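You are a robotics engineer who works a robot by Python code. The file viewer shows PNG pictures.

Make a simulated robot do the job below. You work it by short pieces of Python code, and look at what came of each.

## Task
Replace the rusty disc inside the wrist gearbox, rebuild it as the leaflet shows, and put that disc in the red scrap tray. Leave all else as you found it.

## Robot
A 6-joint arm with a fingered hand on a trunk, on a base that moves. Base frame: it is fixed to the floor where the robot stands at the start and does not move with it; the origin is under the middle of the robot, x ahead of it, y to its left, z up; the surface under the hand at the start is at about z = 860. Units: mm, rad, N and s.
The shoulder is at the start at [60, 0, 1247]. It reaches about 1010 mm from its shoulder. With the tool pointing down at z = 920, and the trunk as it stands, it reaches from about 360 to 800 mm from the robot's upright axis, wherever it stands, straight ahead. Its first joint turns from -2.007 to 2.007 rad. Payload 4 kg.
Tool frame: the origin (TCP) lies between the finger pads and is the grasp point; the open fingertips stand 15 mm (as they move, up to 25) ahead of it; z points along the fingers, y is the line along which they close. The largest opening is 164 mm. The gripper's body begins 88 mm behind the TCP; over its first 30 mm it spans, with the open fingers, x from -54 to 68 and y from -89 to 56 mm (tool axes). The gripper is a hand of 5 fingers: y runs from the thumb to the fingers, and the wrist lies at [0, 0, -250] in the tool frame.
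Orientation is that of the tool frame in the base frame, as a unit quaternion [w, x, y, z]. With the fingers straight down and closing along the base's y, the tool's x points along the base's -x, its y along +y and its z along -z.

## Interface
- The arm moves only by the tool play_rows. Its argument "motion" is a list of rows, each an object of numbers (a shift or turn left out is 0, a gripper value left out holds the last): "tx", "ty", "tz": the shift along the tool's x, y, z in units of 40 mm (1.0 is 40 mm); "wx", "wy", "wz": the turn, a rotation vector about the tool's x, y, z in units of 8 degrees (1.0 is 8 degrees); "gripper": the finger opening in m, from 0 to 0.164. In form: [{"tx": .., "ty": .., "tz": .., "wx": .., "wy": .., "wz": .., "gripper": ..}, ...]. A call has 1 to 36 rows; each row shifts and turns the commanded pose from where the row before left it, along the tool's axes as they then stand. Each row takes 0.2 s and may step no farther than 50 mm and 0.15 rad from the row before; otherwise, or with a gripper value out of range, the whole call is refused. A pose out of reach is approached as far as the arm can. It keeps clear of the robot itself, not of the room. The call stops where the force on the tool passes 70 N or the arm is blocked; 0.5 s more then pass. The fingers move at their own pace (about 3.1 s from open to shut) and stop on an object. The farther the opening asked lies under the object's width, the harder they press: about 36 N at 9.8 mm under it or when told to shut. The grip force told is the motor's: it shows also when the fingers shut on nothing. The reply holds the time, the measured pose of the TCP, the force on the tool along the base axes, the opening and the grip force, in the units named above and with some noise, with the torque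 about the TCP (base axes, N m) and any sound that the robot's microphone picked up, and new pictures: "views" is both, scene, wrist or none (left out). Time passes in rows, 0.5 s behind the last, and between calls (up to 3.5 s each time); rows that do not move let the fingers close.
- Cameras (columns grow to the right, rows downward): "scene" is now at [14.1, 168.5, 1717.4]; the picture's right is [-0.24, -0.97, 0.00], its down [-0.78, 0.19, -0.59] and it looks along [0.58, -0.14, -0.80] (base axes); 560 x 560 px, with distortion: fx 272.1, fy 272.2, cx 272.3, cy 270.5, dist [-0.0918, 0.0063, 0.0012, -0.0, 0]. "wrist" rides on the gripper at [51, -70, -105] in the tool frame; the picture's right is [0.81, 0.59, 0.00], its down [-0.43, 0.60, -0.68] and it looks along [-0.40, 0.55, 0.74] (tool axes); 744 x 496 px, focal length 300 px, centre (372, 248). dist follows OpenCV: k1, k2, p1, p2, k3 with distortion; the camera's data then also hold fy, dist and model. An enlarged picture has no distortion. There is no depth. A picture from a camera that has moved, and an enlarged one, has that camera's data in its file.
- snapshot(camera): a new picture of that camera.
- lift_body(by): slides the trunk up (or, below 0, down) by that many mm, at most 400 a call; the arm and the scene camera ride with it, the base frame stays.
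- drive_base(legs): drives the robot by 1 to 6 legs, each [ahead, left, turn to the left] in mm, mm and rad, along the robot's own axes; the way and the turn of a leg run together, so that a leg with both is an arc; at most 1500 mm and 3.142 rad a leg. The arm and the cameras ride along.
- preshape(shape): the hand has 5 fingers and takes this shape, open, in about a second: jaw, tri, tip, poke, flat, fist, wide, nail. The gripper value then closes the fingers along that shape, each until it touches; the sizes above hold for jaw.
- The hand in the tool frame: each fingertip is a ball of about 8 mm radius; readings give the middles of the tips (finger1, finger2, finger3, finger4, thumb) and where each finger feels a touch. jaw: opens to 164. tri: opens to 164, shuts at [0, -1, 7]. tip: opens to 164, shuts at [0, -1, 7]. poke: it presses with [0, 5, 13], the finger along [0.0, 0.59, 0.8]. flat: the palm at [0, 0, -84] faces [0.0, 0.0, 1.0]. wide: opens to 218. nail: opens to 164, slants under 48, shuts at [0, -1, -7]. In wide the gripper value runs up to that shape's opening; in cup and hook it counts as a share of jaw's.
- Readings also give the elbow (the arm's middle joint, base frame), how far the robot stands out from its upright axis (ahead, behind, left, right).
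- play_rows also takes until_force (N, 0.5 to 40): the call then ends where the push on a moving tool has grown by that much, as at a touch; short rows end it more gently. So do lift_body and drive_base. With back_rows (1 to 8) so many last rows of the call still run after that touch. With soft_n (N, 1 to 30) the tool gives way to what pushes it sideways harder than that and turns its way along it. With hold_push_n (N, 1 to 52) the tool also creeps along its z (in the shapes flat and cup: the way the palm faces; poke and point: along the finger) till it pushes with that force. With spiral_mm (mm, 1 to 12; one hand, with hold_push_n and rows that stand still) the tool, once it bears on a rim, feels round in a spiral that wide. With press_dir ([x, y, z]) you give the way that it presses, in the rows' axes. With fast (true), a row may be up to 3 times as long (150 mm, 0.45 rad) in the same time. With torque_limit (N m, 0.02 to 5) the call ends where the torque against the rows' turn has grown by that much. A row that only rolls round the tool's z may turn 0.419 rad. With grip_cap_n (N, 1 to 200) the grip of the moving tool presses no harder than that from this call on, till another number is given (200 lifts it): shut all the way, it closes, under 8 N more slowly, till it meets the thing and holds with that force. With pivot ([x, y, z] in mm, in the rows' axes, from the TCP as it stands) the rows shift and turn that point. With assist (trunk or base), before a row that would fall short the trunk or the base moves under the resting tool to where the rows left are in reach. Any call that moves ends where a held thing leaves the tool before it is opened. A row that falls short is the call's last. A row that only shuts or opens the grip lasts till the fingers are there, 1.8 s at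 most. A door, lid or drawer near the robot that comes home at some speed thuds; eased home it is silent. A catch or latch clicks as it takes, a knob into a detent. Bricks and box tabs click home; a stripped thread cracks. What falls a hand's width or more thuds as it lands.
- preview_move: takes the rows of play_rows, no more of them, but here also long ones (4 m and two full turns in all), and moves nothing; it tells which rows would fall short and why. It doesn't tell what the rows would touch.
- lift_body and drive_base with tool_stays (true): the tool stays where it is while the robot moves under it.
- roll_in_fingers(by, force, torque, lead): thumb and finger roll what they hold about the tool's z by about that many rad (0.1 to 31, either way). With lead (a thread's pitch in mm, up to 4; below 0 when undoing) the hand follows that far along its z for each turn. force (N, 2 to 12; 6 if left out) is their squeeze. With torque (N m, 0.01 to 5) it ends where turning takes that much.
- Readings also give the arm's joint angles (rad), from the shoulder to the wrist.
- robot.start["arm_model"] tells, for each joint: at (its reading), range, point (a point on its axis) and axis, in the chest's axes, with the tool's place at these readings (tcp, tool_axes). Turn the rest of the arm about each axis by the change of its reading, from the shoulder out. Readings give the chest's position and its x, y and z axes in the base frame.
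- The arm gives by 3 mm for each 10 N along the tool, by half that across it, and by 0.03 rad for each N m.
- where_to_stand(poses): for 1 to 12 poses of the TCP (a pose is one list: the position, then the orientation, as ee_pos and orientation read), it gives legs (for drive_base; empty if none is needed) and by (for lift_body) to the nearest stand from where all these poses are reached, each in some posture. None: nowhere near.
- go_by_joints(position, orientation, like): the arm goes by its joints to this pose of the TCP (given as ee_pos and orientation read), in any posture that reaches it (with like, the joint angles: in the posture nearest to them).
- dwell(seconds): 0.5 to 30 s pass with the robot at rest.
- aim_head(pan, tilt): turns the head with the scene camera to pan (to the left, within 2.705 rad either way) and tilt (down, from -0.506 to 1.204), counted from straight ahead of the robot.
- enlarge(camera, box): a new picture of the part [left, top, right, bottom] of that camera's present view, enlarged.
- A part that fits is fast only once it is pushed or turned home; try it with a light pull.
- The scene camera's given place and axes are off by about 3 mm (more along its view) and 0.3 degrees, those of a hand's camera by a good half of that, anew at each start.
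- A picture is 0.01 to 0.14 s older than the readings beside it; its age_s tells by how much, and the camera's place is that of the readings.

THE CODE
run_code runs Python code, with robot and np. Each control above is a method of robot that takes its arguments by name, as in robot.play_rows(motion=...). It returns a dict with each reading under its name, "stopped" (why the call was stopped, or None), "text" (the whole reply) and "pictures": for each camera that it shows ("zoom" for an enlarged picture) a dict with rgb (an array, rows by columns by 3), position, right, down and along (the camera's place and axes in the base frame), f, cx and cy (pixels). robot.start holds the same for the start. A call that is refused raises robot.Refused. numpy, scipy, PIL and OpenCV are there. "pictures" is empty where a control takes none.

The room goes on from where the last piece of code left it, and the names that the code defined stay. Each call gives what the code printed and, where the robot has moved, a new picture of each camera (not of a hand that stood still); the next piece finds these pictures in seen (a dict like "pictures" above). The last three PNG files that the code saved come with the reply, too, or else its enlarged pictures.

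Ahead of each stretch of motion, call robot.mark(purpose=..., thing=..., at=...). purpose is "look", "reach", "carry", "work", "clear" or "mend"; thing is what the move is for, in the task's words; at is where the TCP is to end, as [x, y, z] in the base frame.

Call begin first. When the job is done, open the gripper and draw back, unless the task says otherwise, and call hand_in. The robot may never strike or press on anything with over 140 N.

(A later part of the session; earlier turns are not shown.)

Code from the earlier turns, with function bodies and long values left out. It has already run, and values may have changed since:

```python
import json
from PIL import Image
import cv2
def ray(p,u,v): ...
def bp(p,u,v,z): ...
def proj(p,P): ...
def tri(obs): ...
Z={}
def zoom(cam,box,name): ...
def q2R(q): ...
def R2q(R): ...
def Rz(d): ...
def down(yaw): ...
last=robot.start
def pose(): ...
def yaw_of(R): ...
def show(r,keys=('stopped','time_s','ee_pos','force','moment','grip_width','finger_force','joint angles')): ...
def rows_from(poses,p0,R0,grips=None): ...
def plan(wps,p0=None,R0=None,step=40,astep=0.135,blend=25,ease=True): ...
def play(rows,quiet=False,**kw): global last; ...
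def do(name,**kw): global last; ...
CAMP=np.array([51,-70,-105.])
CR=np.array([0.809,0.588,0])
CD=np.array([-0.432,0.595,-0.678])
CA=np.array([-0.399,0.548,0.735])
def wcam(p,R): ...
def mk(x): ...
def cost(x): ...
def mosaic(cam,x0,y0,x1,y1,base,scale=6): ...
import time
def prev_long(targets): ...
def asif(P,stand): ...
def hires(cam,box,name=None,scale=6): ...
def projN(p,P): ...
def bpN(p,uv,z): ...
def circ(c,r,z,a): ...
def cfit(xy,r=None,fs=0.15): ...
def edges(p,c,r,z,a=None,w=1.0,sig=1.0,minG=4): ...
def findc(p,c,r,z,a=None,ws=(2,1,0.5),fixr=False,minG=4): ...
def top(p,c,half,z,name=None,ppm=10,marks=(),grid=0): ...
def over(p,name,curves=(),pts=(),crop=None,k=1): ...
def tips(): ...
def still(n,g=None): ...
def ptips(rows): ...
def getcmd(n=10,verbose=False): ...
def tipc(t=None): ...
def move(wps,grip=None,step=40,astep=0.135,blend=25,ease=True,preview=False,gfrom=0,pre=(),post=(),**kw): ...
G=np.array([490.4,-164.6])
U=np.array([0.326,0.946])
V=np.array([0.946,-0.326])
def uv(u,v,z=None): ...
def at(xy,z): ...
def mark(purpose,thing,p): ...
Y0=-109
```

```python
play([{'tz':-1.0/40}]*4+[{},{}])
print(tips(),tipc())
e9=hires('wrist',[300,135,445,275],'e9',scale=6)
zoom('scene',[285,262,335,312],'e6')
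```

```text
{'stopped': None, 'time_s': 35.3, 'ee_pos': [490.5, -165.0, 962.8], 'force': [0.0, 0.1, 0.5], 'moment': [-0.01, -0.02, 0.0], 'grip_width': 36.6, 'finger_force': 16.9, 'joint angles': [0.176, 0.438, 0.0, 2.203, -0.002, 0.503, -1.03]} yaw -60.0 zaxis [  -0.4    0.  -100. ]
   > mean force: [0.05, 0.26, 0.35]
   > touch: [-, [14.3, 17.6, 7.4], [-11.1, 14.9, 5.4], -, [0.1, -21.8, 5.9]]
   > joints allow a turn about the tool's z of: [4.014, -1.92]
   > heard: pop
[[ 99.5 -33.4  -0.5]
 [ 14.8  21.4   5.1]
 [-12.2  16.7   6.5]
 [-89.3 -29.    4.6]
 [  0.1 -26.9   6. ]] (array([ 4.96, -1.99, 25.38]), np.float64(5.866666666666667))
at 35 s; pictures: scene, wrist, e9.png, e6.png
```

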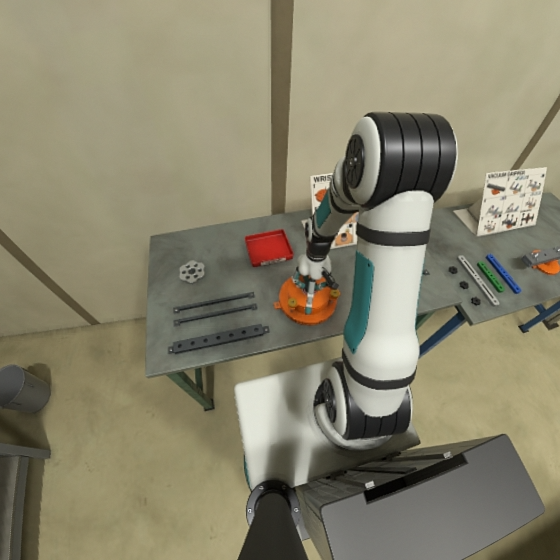

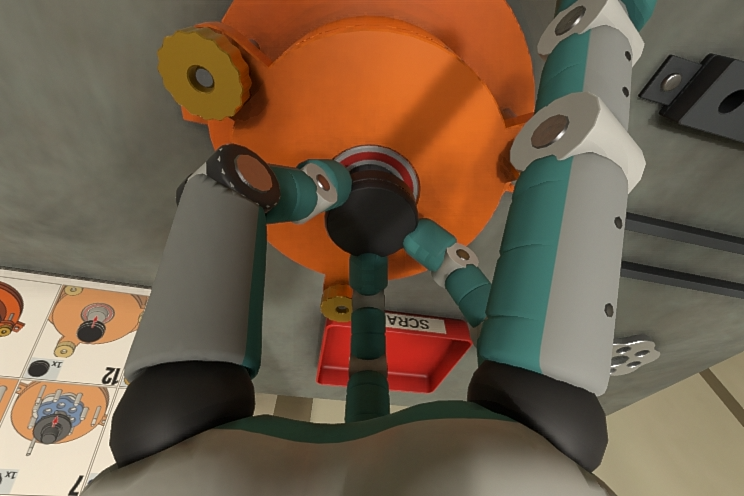

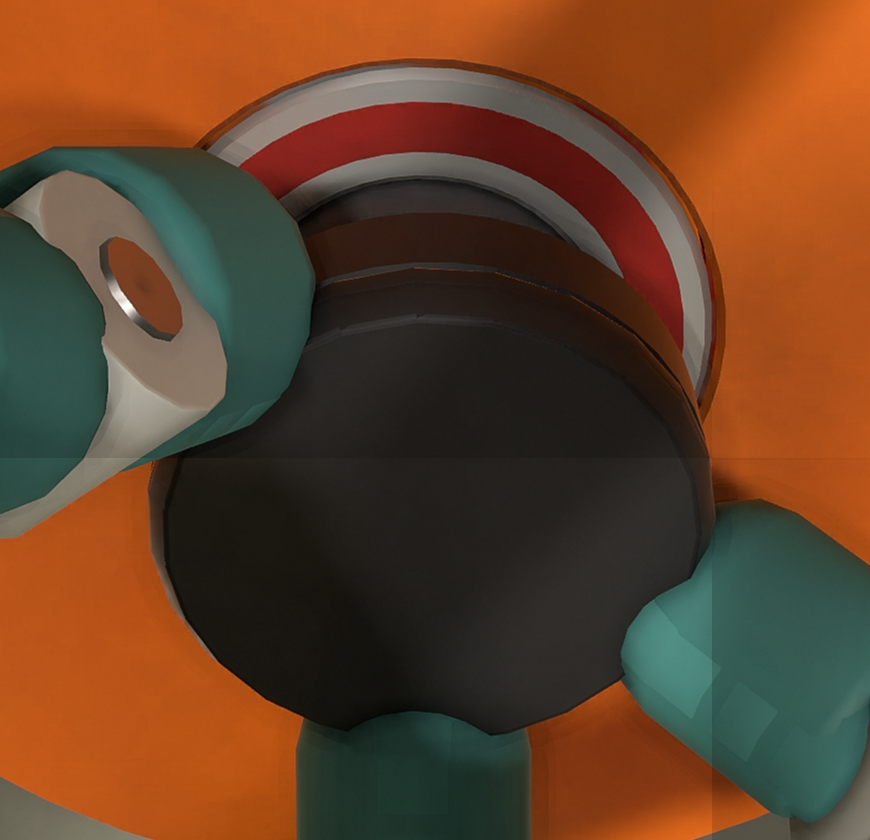

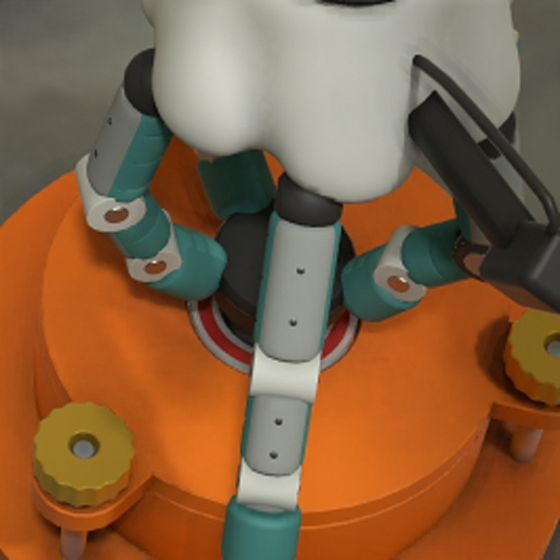

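```python
def tuv(P): d=np.array(P)[...,:2]-G; return np.stack([d@U,d@V],-1)
def tableview(p,z,name,u0=-560,u1=520,v0=-160,v1=420,ppm=1.3,grid=50):
    us=u1-(np.arange(int((u1-u0)*ppm))+.5)/ppm;vs=v1-(np.arange(int((v1-v0)*ppm))+.5)/ppm
    UU,VV=np.meshgrid(us,vs);P=np.concatenate([G+UU[...,None]*U+VV[...,None]*V,np.full(UU.shape+(1,),float(z))],-1)
    q=projN(p,P).astype(np.float32);im=cv2.remap(p['rgb'],q[...,0],q[...,1],cv2.INTER_CUBIC)
    if grid:
      for u in range(int(np.ceil(u0/grid))*grid,u1,grid):
        x=int((u1-u)*ppm);cv2.line(im,(x,0),(x,im.shape[0]),(255,255,0),1);cv2.putText(im,str(u),(x+2,12),0,0.4,(255,255,255),1)
      for v in range(int(np.ceil(v0/grid))*grid,v1,grid):
        y=int((v1-v)*ppm);cv2.line(im,(0,y),(im.shape[1],y),(255,255,0),1);cv2.putText(im,str(v),(2,y-2),0,0.4,(255,255,255),1)
    Image.fromarray(im).save(name+'.png')
p=zoom('scene',[150,170,440,460],'t0');tableview(p,864,'t1')
```

```text
at 35 s; pictures: t0.png, t1.png
```

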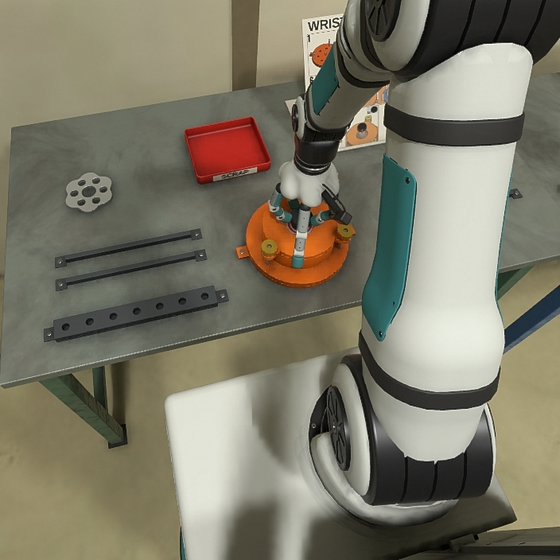

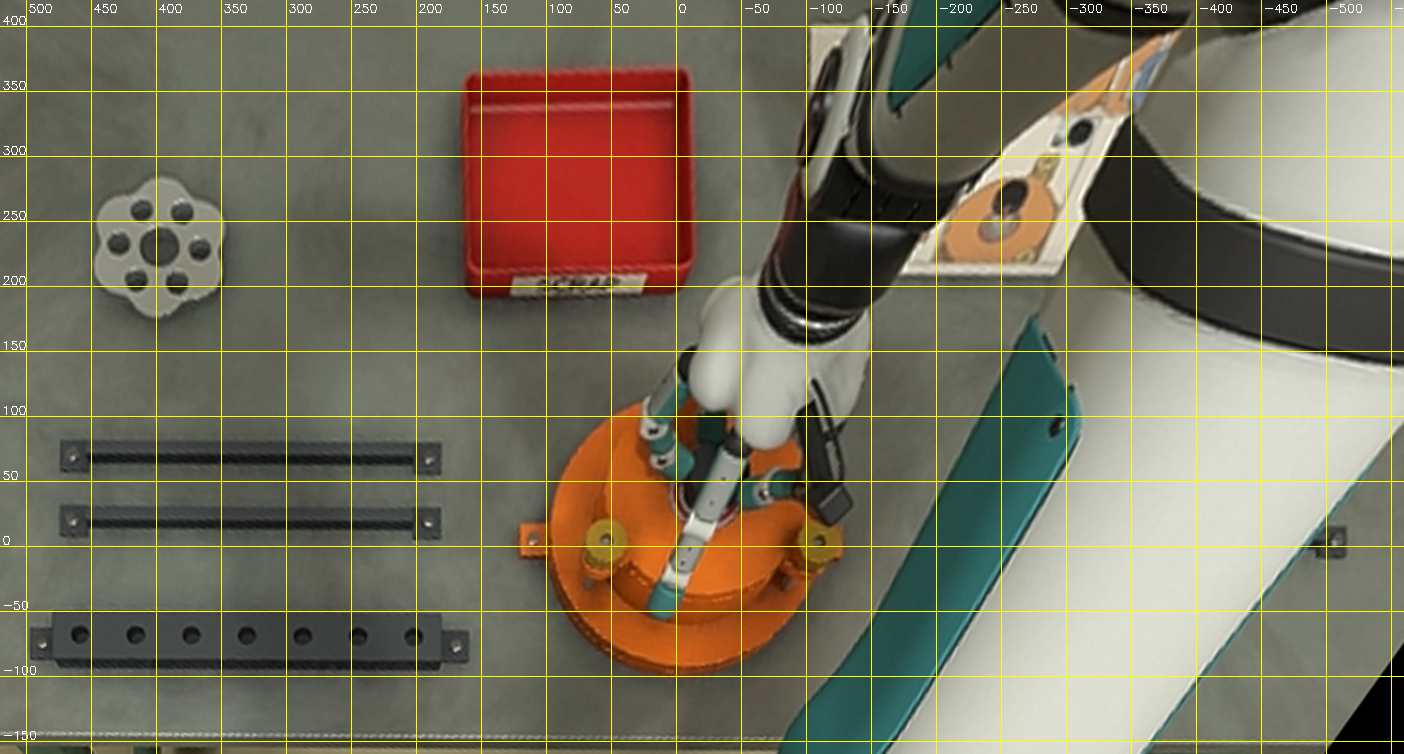

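```python
PK={}
pk=uv(-160,-70)
mark('carry','black cap',at(pk,881))
move([(at(G,985),down(-66)),(at(pk,985),down(-105)),(at(pk,900),down(Y0))],blend=30)
print(tips())
```

```text
{'stopped': None, 'time_s': 38.1, 'ee_pos': [371.8, -293.6, 900.0], 'force': [0.0, -0.4, -0.9], 'moment': [-0.02, -0.01, 0.01], 'grip_width': 36.8, 'finger_force': 16.7, 'joint angles': [0.604, 0.602, 0.0, 2.185, 0.003, 0.354, -0.613]} yaw -108.8 zaxis [   0.     0.3 -100. ]
   > touch: [-, [12.8, 17.0, 7.7], [-11.3, 15.0, 5.9], -, [0.7, -22.8, 6.1]]
   > joints allow a turn about the tool's z of: [3.491, -2.443]
[[ 99.5 -33.4  -0.5]
 [ 16.1  19.4   5.4]
 [-13.1  16.7   5. ]
 [-89.1 -28.2   5.4]
 [  0.1 -26.9   6. ]]
at 38 s; pictures: scene, wrist
```

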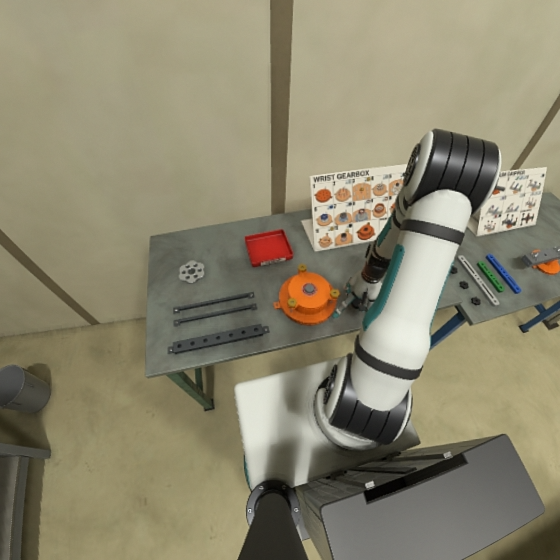

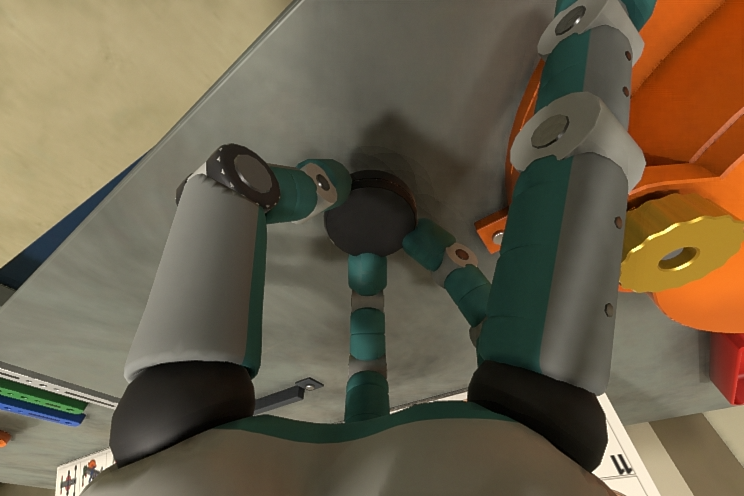

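```python
move([(at(pk,872),down(Y0))],step=4,until_force=2.5)
print(tips());pc=getcmd(verbose=True)
```

```text
{'stopped': "stopped in row 9: the force on the tool changed by as much as was asked; the commanded pose now lies on the row's line, as far along as the tool got", 'time_s': 40.5, 'ee_pos': [373.5, -293.6, 875.5], 'force': [-0.1, -0.2, 1.3], 'moment': [0.0, 0.02, 0.0], 'grip_width': 37.6, 'finger_force': 16.8, 'joint angles': [0.602, 0.67, 0.0, 2.162, 0.003, 0.311, -0.611]} yaw -108.8 zaxis [   0.     0.3 -100. ]
   > touch: [-, [13.3, 17.3, 5.9], [-12.1, 14.3, 5.9], -, [-1.1, -22.3, 6.1]]
   > joints allow a turn about the tool's z of: [3.491, -2.443]
   > stopped in row 9: the force on the tool changed by as much as was asked; the commanded pose now lies on the row's line, as far along as the tool got
[[ 99.5 -33.4  -0.5]
 [ 13.9  19.4   4.9]
 [-13.1  16.7   5. ]
 [-89.1 -28.2   5.4]
 [  0.1 -26.9   6. ]]
cmd [ 371.92 -293.16  875.13] yaw -108.99 z [  -0.     -0.04 -100.  ] rms 0.27 10
at 40 s; pictures: scene, wrist
```

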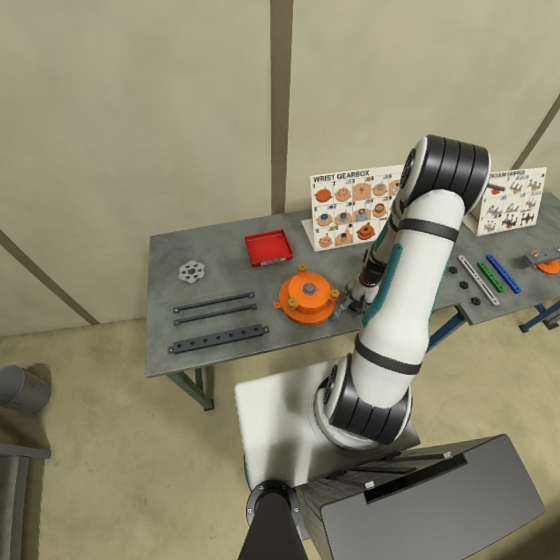

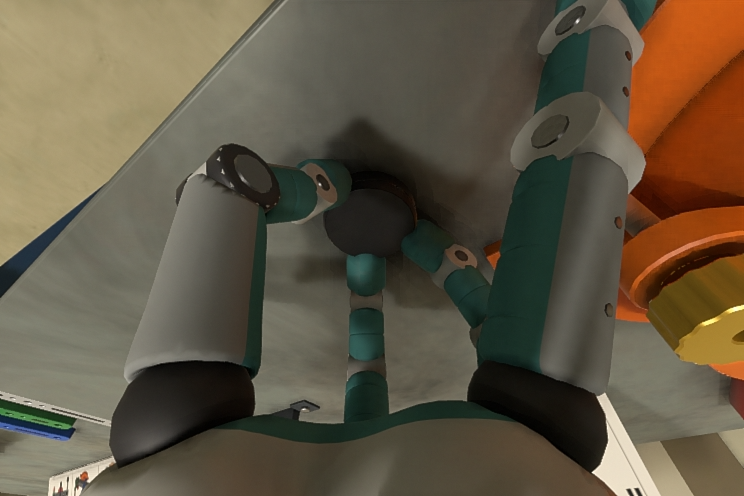

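```python
PK['cap']=(np.array([372.2,-293.4,875.3]),Y0)
mark('clear','black cap',at(pk,930))
play([{'gripper':0.054,'tz':-0.01},{'tz':-0.02},{}])
OFF=np.array([3.3,-0.7,-1.2])
def cal(p):
    q=dict(p);R=np.c_[p['right'],p['down'],p['along']]@np.c_[CR,CD,CA].T
    q['position']=p['position']+R@OFF;q.pop('g',None);return q
for nm,px in (('e3',(992,30)),('e4',(1166,28)),('e0',(850,6)),('e7',(30,313)),('e3',(903,1130))):
    for z in (939,942):
        P=bpN(cal(Z[nm]),px,z);d=P[:2]-G;print(nm,z,P,np.hypot(*d).round(1),np.degrees(np.arctan2(d[1],d[0])).round(1))
for nm in ('e0','e3','e4','e7'):
    x3,uv3,q=findc(cal(Z[nm]),G,72.9,928.5,ws=(2,1,0.5),minG=2);print(nm,x3,q)
d0=Z['d0']
print([bpN(d0,q,942) for q in ((242,106),(181,314),(435,258))])
```

```text
{'stopped': None, 'time_s': 42.5, 'ee_pos': [372.2, -293.8, 876.3], 'force': [-0.2, 1.2, -1.0], 'moment': [0.03, -0.01, 0.01], 'grip_width': 55.2, 'finger_force': 0.0, 'joint angles': [0.604, 0.667, 0.0, 2.166, 0.005, 0.311, -0.613]} yaw -108.8 zaxis [   0.2    0.1 -100. ]
   > joints allow a turn about the tool's z of: [3.491, -2.443]
e3 939 [476.25 -79.85 939.  ] 85.9 99.5
e3 942 [475.55 -80.08 942.  ] 85.8 100.0
e4 939 [475.93 -79.82 939.  ] 86.0 99.7
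e4 942 [475.08 -80.18 942.  ] 85.8 100.3
e0 939 [475.66 -80.33 939.  ] 85.5 99.9
e0 942 [475.13 -80.5  942.  ] 85.5 100.3
e7 939 [ 426.8  -222.56  939.  ] 86.1 -137.7
e7 942 [ 426.25 -220.99  942.  ] 85.4 -138.7
e3 939 [ 578.31 -198.23  939.  ] 94.1 -20.9
e3 942 [ 575.47 -195.97  942.  ] 90.7 -20.2
e0 [ 490.09 -165.06   73.19] (83, 90, 0.132)
e3 [ 490.94 -165.09   73.27] (74, 83, 0.112)
e4 [ 490.51 -164.88   72.97] (73, 79, 0.126)
e7 [ 491.64 -164.38   73.08] (79, 82, 0.117)
[array([ 571.84, -198.08,  942.  ]), array([475.05, -84.51, 942.  ]), array([ 427.07, -225.24,  942.  ])]
at 42 s; pictures: scene, wrist
```

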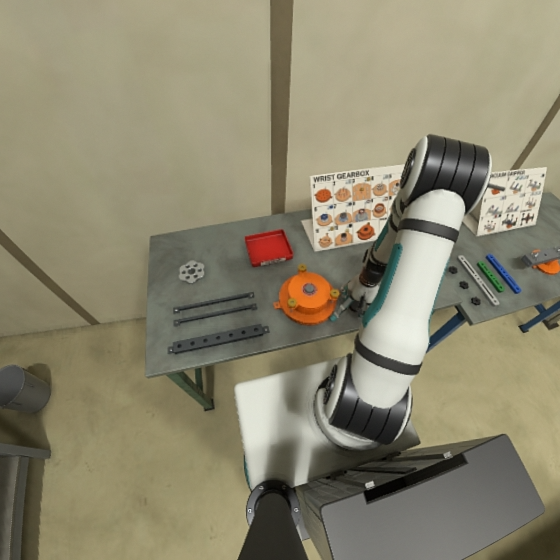

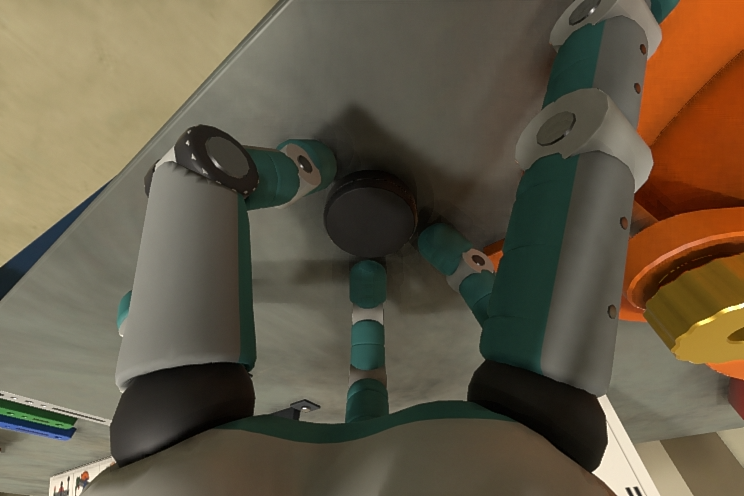

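```python
def pol(r,a): return G+r*np.array([np.cos(np.radians(a)),np.sin(np.radians(a))])
NUT={'A':pol(85.5,-19.5),'B':pol(85.5,100.4),'C':pol(85.5,-139.4)}
mark('reach','thumb nut, front right',at(NUT['C'],946))
move([(at(pk,975),down(Y0)),(at(NUT['C'],972),down(Y0))],grip=44,gfrom=0.4,blend=20)
def W(box=(290,110,450,280),name='w',scale=6):
    p=cal(hires('wrist',box,name,scale));p['tcp']=pose();Z[name]=p;return p
n1=W(name='n1')
```

```text
{'stopped': None, 'time_s': 44.1, 'ee_pos': [425.5, -219.9, 973.1], 'force': [0.0, 0.4, -0.5], 'moment': [-0.01, 0.01, -0.02], 'grip_width': 43.5, 'finger_force': 0.0, 'joint angles': [0.38, 0.375, 0.0, 2.274, -0.002, 0.492, -0.382]} yaw -108.8 zaxis [  -0.2   -0.1 -100. ]
   > joints allow a turn about the tool's z of: [3.316, -2.618]
at 44 s; pictures: scene, wrist, n1.png
```

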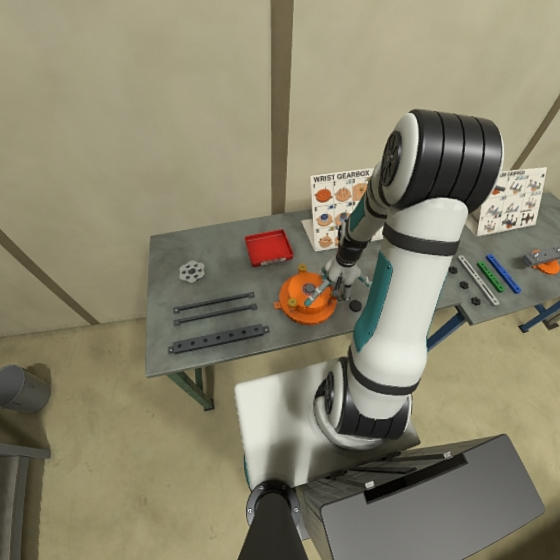

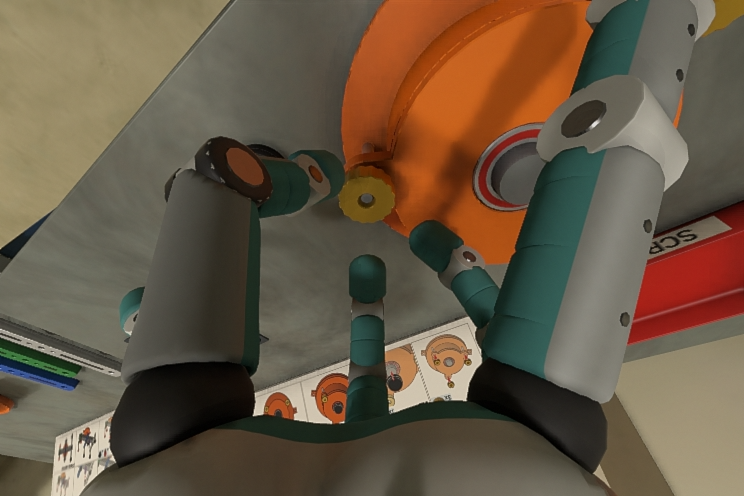

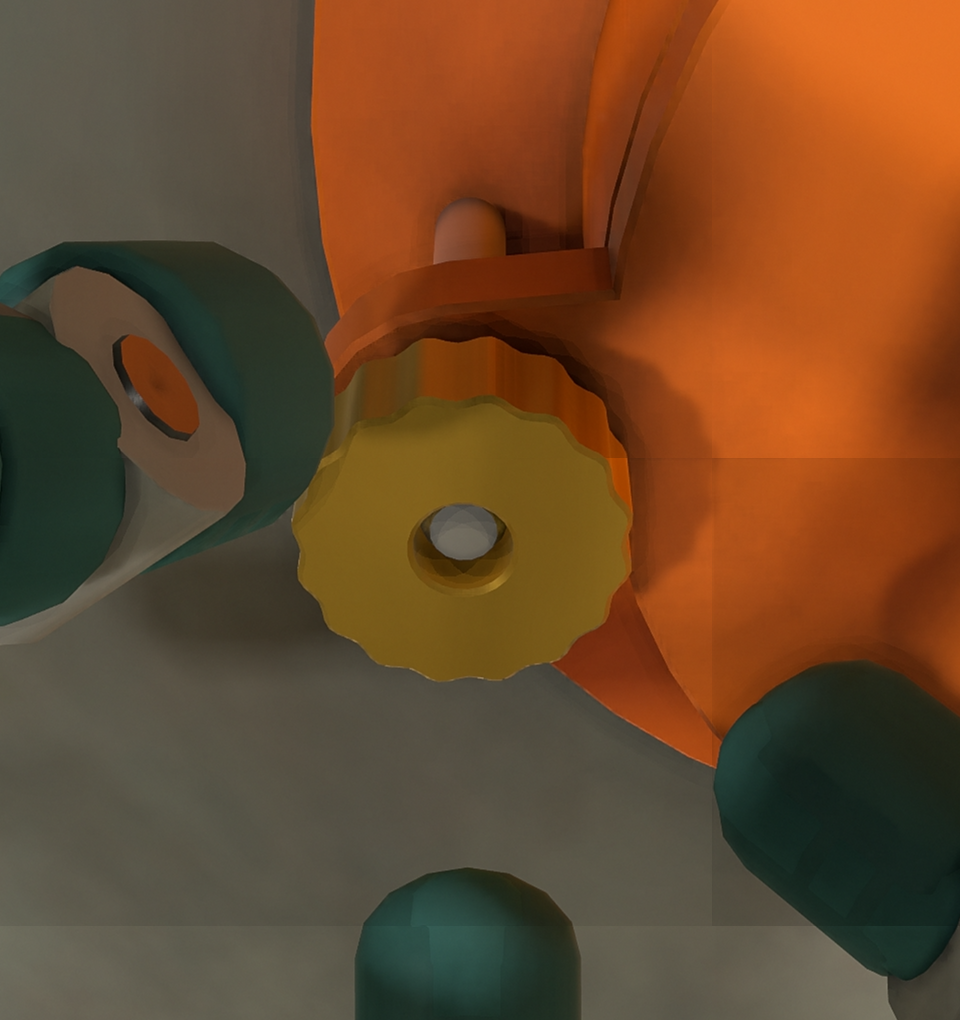

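```python
for z in (940,942,944):
    x,uvv,q=findc(n1,bpN(n1,(461,549),z),14.8,z,a=np.r_[np.arange(-170,40,3.)],ws=(1.2,1.0),minG=2);print(z,bpN(n1,(461,549),z),x,q)
def zat(p,px,c,r=0,near=True):
    """height at which the ray through px meets the vertical cylinder (c,r)"""
    zs=np.arange(850,1000,0.05);P=np.array([bpN(p,px,z) for z in (850,1000)]);Q=P[0]+(zs[:,None]-850)/150*(P[1]-P[0])
    d=np.hypot(*(Q[:,:2]-np.array(c)[:2]).T);i=d.argmin()
    if r==0: return zs[i],d[i]
    j=i+np.abs(d[i:]-r).argmin() if near else np.abs(d[:i]-r).argmin()
    return zs[j]
c=NUT['C']
print('top',zat(n1,(461,549),c),'stud top',zat(n1,(463,531),c),'nut bottom',zat(n1,(470,337),c,15),'stud foot',zat(n1,(470,197),c,4),'nut top edge',zat(n1,(460,396),c,15))
print('cover top',zat(n1,(620,297),G,73),'cover bottom',zat(n1,(607,247),G,73))
print(np.linalg.norm(bpN(n1,(435,240),890)-bpN(n1,(505,240),890)),np.linalg.norm(bpN(n1,(407,549),942)-bpN(n1,(514,549),942)))
```

```text
940 [ 428.62 -223.86  940.  ] [ 428.52 -223.53   15.39] (55, 70, 0.224)
942 [ 427.89 -222.74  942.  ] [ 427.79 -222.42   15.17] (57, 70, 0.228)
944 [ 427.15 -221.62  944.  ] [ 427.03 -221.29   14.96] (58, 70, 0.226)
top (np.float64(947.0999999999117), np.float64(0.6403205298627797)) stud top (np.float64(944.2499999999143), np.float64(0.7741811616177001)) nut bottom 937.3499999999206 stud foot 883.1999999999698 nut top edge 947.4999999999113
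cover top 944.549999999914 cover bottom 931.2499999999261
7.661773758778428 9.654408837050937
at 44 s; pictures: none, as the robot has not moved
```

```python
move([(at(NUT['C'],947),down(Y0))],grip=40,step=15)
n2=W(name='n2')
mark('work','thumb nut, front right',at(NUT['C'],957))
do('roll_in_fingers',by=-6.28,force=8,lead=-2)
print(tips())
n3=W(name='n3')
```

```text
{'stopped': None, 'time_s': 45.2, 'ee_pos': [426.0, -219.1, 946.8], 'force': [0.2, 0.0, -0.6], 'moment': [0.03, -0.02, 0.0], 'grip_width': 40.2, 'finger_force': 0.1, 'joint angles': [0.38, 0.445, 0.0, 2.264, 0.003, 0.433, -0.387]} yaw -108.8 zaxis [   0.    0. -100.]
   > joints allow a turn about the tool's z of: [3.316, -2.618]
{'stopped': None, 'time_s': 81.4, 'ee_pos': [424.9, -217.1, 948.0], 'force': [0.0, 0.5, -0.4], 'moment': [-0.01, 0.03, 0.0], 'grip_width': 35.0, 'finger_force': 0.1, 'joint angles': [0.379, 0.438, 0.0, 2.271, 0.0, 0.433, -0.37]} yaw -109.5 zaxis [  -0.1    0.2 -100. ]
   > mean force: [-0.23, -0.21, -0.33]
   > fingers rolled: -6.283
   > strokes: 4
[[ 108.3  -35.    -7.2]
 [  15.5   20.7    6.8]
 [ -15.    20.4    7.7]
 [-111.9  -36.6  -11.4]
 [   0.   -26.9    6.6]]
at 81 s; pictures: scene, wrist, n2.png, n3.png
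```

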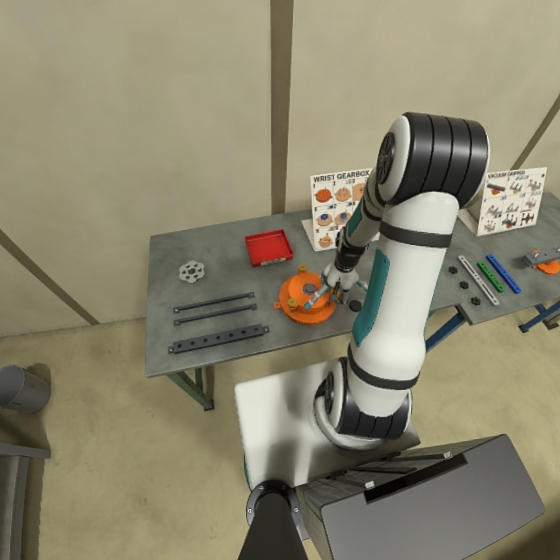

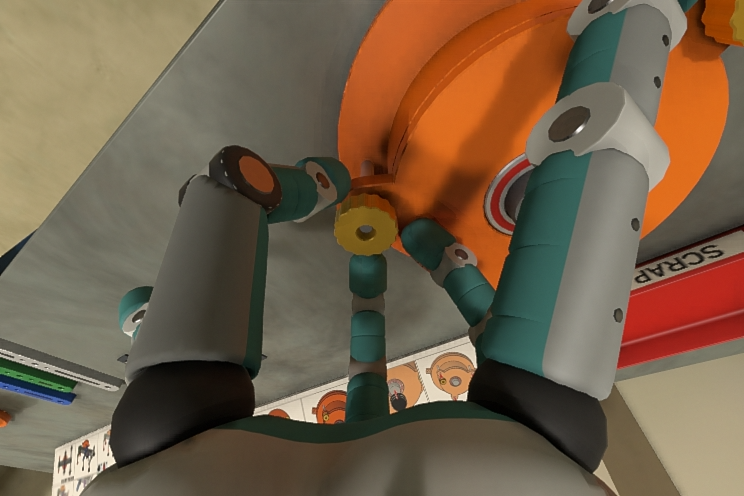

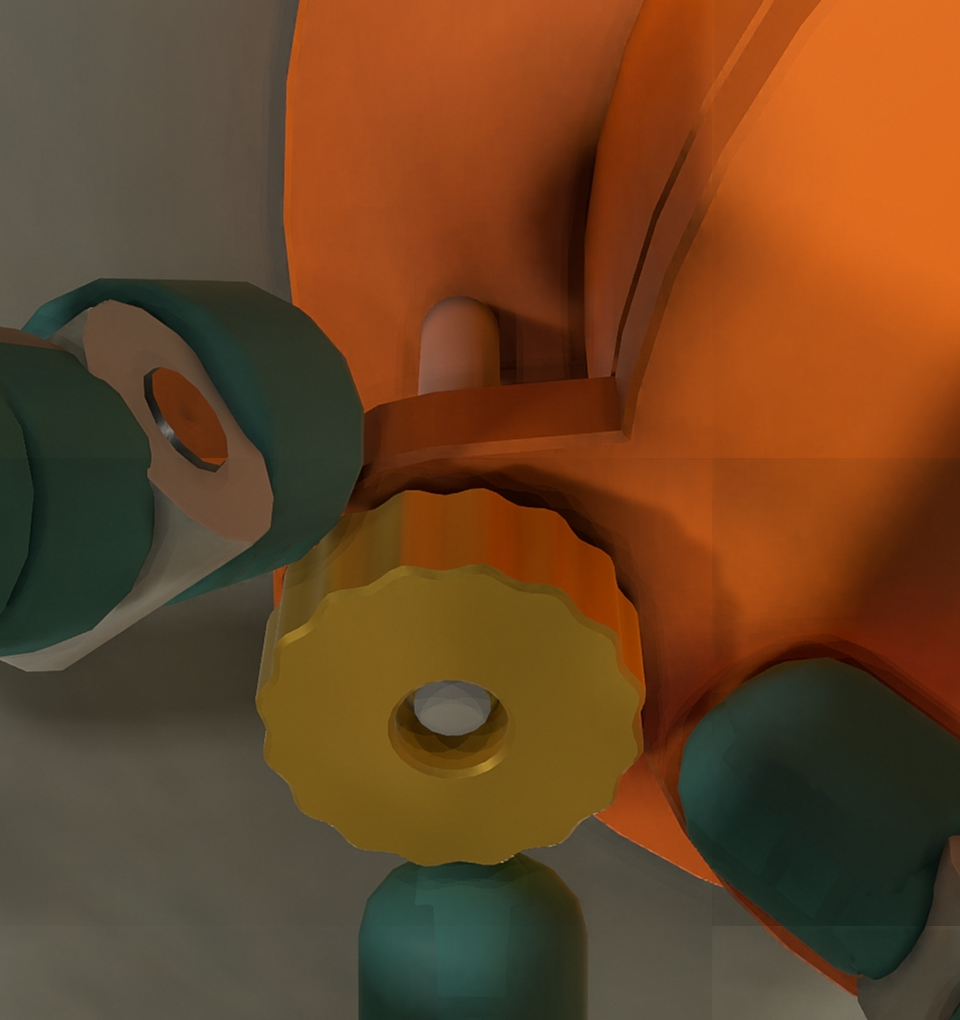

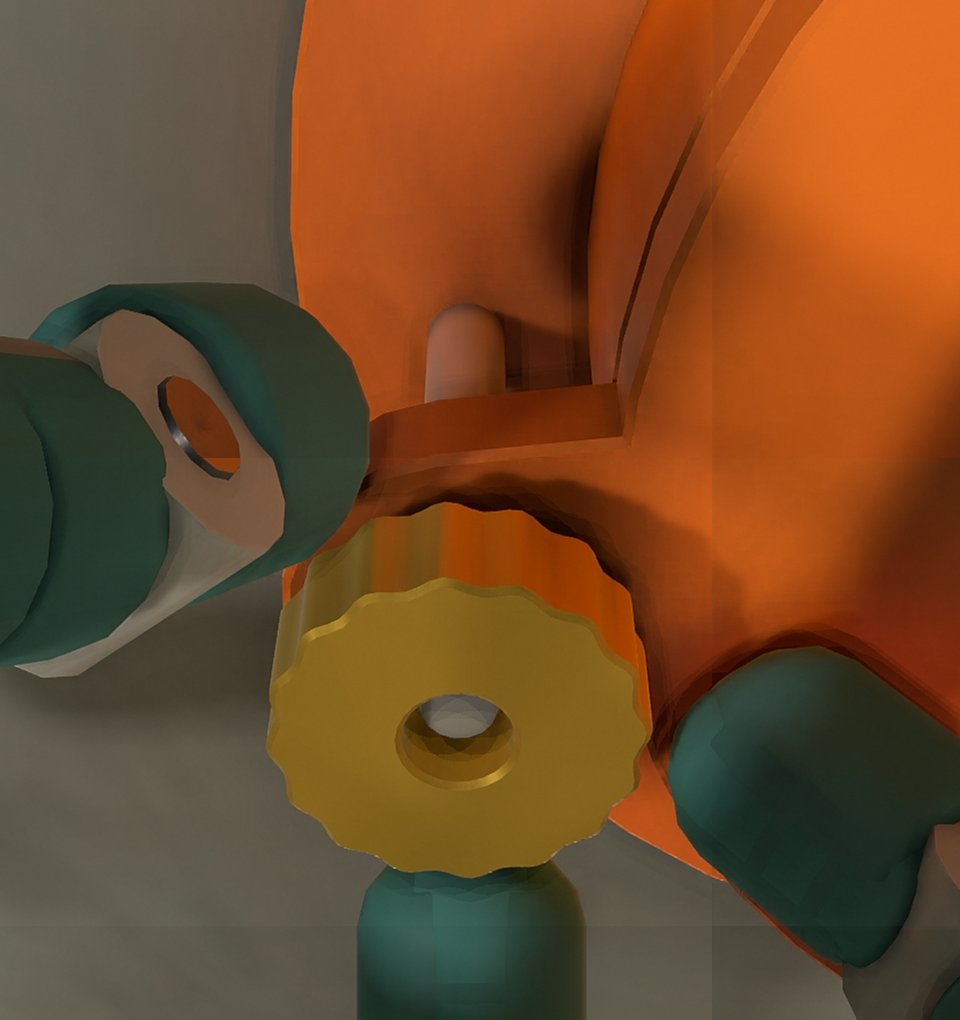

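```python
def touches():
    l=[x for x in last['text'].split('\n') if x.startswith('touch:')]
    if not l: return [None]*5
    return json.loads(l[0][6:].replace('-,','null,').replace('-]','null]'))
def tcen():
    t=np.array([q for q in touches() if q is not None]);return cfit(t[:,:2],fs=1)[0],t[:,2].mean(),len(t)
getcmd(verbose=True)
mark('reach','thumb nut, front right',at(NUT['C'],948))
move([(at(NUT['C'],953),down(Y0))],quiet=True)
do('preshape',shape='jaw')
play([{'gripper':0.040},{}],quiet=True)
move([(at(NUT['C'],948),down(Y0))],grip=40,post=[{'gripper':0.0},{},{}],grip_cap_n=10)
print(tips(),cfit(tips()[:,:2],fs=1)[0],tcen())
n4=W(name='n4')
```

```text
cmd [ 424.19 -218.79  948.48] yaw -109.32 z [   0.06    0.06 -100.  ] rms 0.26 10
{'stopped': None, 'time_s': 82.8, 'ee_pos': [425.9, -220.0, 952.7], 'force': [0.3, 0.5, -0.3], 'moment': [-0.02, 0.0, -0.03], 'grip_width': 154.5, 'finger_force': 0.0, 'joint angles': [0.379, 0.429, 0.0, 2.265, -0.002, 0.449, -0.379]} yaw -109.0 zaxis [  -0.3    0.  -100. ]
{'stopped': None, 'time_s': 87.6, 'ee_pos': [426.2, -218.6, 947.6], 'force': [-1.6, 0.9, 0.0], 'moment': [0.0, 0.03, 0.0], 'grip_width': 26.0, 'finger_force': 9.8, 'joint angles': [0.377, 0.443, 0.0, 2.264, -0.002, 0.435, -0.375]} yaw -109.1 zaxis [  -0.6    0.1 -100. ]
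   > mean force: [-0.58, 0.06, 0.32]
   > touch: [[13.7, -4.6, 6.5], [8.4, 10.2, 7.0], [-8.7, 9.8, 6.3], [-14.6, -4.8, 7.7], [-0.1, -15.3, 6.7]]
   > joints allow a turn about the tool's z of: [3.316, -2.618]
[[ 19.2  -6.7   6.9]
 [ 11.4  14.1   6.4]
 [-10.4  15.    5.2]
 [-19.2  -5.8   7.1]
 [  0.5 -21.7   6.7]] [ 0.03 -1.91 19.74] (array([-0.3 , -1.3 , 14.29]), np.float64(6.840000000000001), 5)
at 88 s; pictures: scene, wrist, n4.png
```

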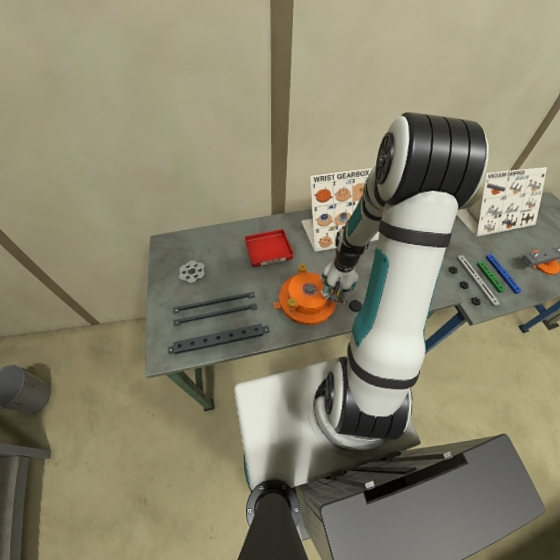

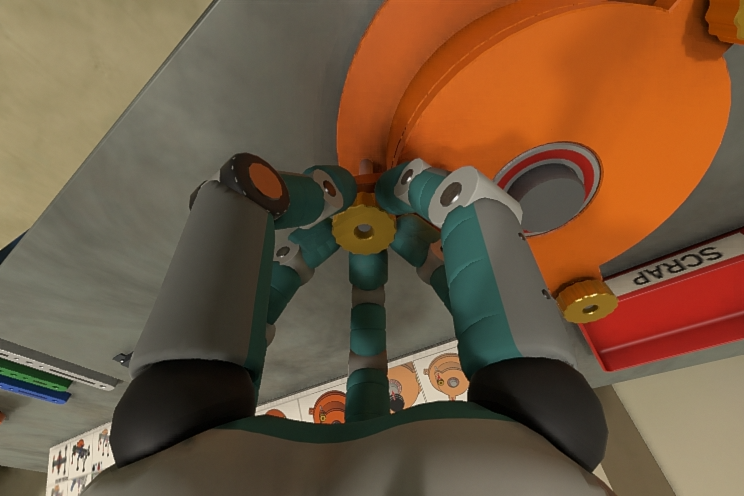

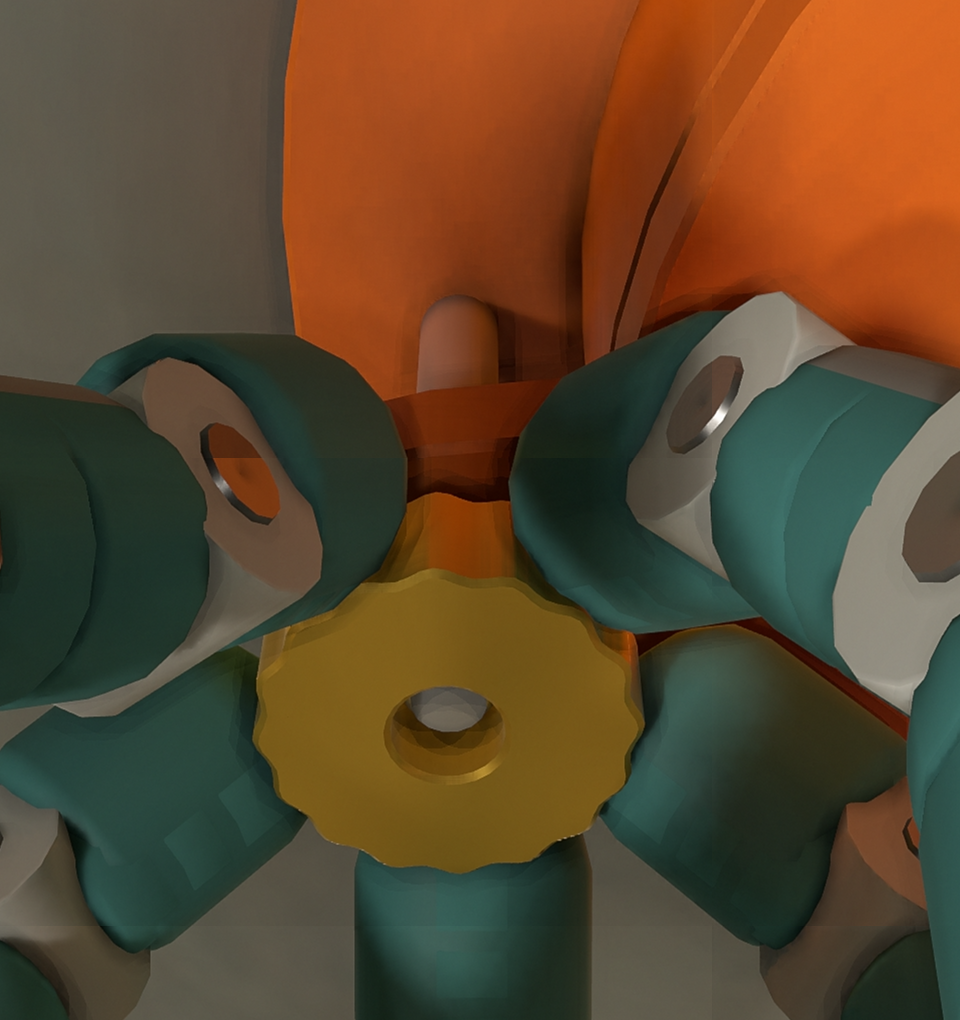

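```python
def intool(p,px,zt):
    """point on the tool-frame plane z=zt seen at px"""
    Rc=np.c_[p['right'],p['down'],p['along']]@np.c_[CR,CD,CA].T
    d=CA+(px[0]-p['cx'])/p['f']*CR+(px[1]-p['cy'])/p['f']*CD;o=CAMP+OFF
    return o+d*(zt-o[2])/d[2]
for zt in (-2,-1,0,1): print(intool(n4,(446,735),zt),np.linalg.norm(intool(n4,(255,735),zt)-intool(n4,(645,735),zt)))
NUT['C']=np.array([424.1,-219.6])
def roll(a,mx=0.41):
    n=int(np.ceil(abs(a)/mx+0.9));w=np.ones(n)
    if n>=3: w[0]=w[-1]=0.55
    w=w/w.sum()*a
    return [{'wz':float(np.degrees(x)/8)} for x in w]
mark('work','thumb nut, front right',at(NUT['C'],960))
j7=last['joint angles'][6]
move([(at(NUT['C'],949.8),down(Y0))],post=roll(-2.8-j7)+still(3))
print(tips(),cfit(tips()[:,:2],fs=1)[0],tcen())
n5=W(name='n5')
```

```text
[ 0.53 -3.06 -2.  ] 29.32396203268187
[ 0.01 -2.41 -1.  ] 29.605382013801663
[-0.5  -1.76  0.  ] 29.886801994921452
[-1.02 -1.11  1.  ] 30.16822197604124
{'stopped': None, 'time_s': 90.0, 'ee_pos': [423.8, -217.1, 949.3], 'force': [-4.0, 1.7, -5.3], 'moment': [0.0, 0.06, -0.02], 'grip_width': 25.2, 'finger_force': 10.1, 'joint angles': [0.379, 0.436, 0.0, 2.272, -0.002, 0.435, -2.808]} yaw 30.3 zaxis [  -0.2    0.1 -100. ]
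   > mean force: [-3.56, 2.22, -5.29]
   > touch: [[14.7, -5.0, 8.8], [7.4, 10.2, 6.6], [-8.2, 11.9, 5.7], [-14.2, -3.9, 7.3], [-0.7, -15.9, 6.2]]
   > joints allow a turn about the tool's z of: [5.76, -0.175]
[[ 18.8  -6.1   7.9]
 [ 11.4  14.9   5.5]
 [-10.6  14.7   5.4]
 [-19.2  -5.8   7.1]
 [ -0.4 -21.2   6. ]] [ 0.01 -1.49 19.61] (array([ 0.08, -1.18, 14.78]), np.float64(6.92), 5)
at 90 s; pictures: scene, wrist, n5.png
```

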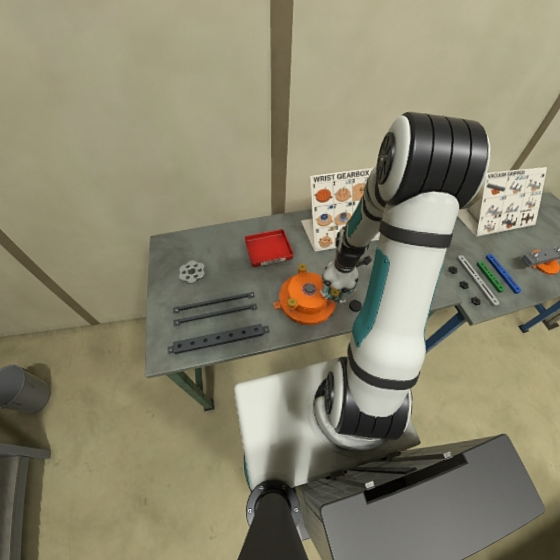

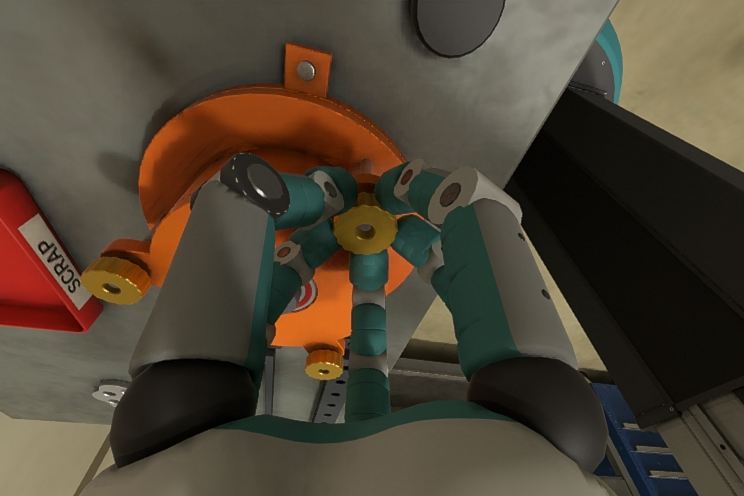

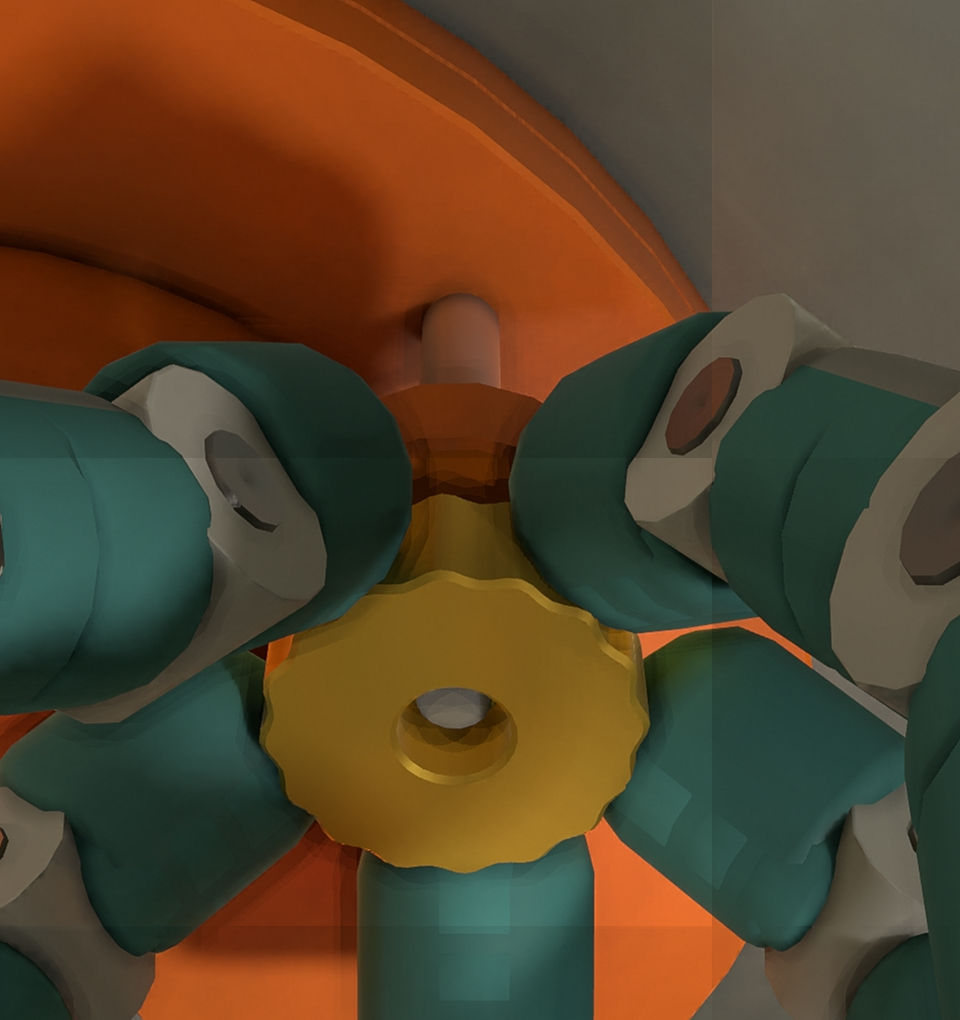

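```python
def meanF():
    l=[x for x in last['text'].split('\n') if x.startswith('mean force')]
    return np.array(json.loads(l[0].split(':')[1])) if l else np.array(last['force'])
def shift_row(pc,Rc,target,Rt=None,**kw):
    r=rows_from([(np.array(target,float),Rc if Rt is None else Rt)],pc,Rc)[0];r.update(kw);return r
def undo_stroke(xy,zg,a=5.6,lift=2.0,first=False):
    pc,Rc,_=getcmd();j7=last['joint angles'][6]
    rows=[]
    if not first:
        rows+=[{'gripper':0.038},shift_row(pc,Rc,at(xy,zg),down(yaw_of(Rc)))]+roll(2.8-j7)
    rows+=[{'gripper':0.0},{'tz':-lift/40}]+roll(-a)+still(2)
    play(rows,quiet=True,grip_cap_n=10)
    F=meanF();print(last['stopped'],last['time_s'],last['ee_pos'],'F',F,'M',last['moment'],'w',last['grip_width'],'j7',last['joint angles'][6],[l for l in last['text'].split('\n') if 'heard' in l],tcen()[0] if sum(t is not None for t in touches())>2 else touches())
    return F
NUT['C']=np.array([424.0,-219.2]);turns=1.39
t=time.time()
for i in range(2):
    F=undo_stroke(NUT['C'],946.8+1.25*turns);turns+=5.6/6.283
    if F[2]>-1.5 or last['stopped']: break
print(turns,time.time()-t)
n6=W(name='n6')
```

```text
None 100.2 [423.7, -220.6, 949.5] F [-1.49 -0.65 -1.22] M [-0.03, 0.06, -0.04] w 25.2 j7 -2.796 [] [-0.1  -0.01 14.69]
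2.281293967849753 15.54340147972107
at 100 s; pictures: scene, wrist, n6.png
```

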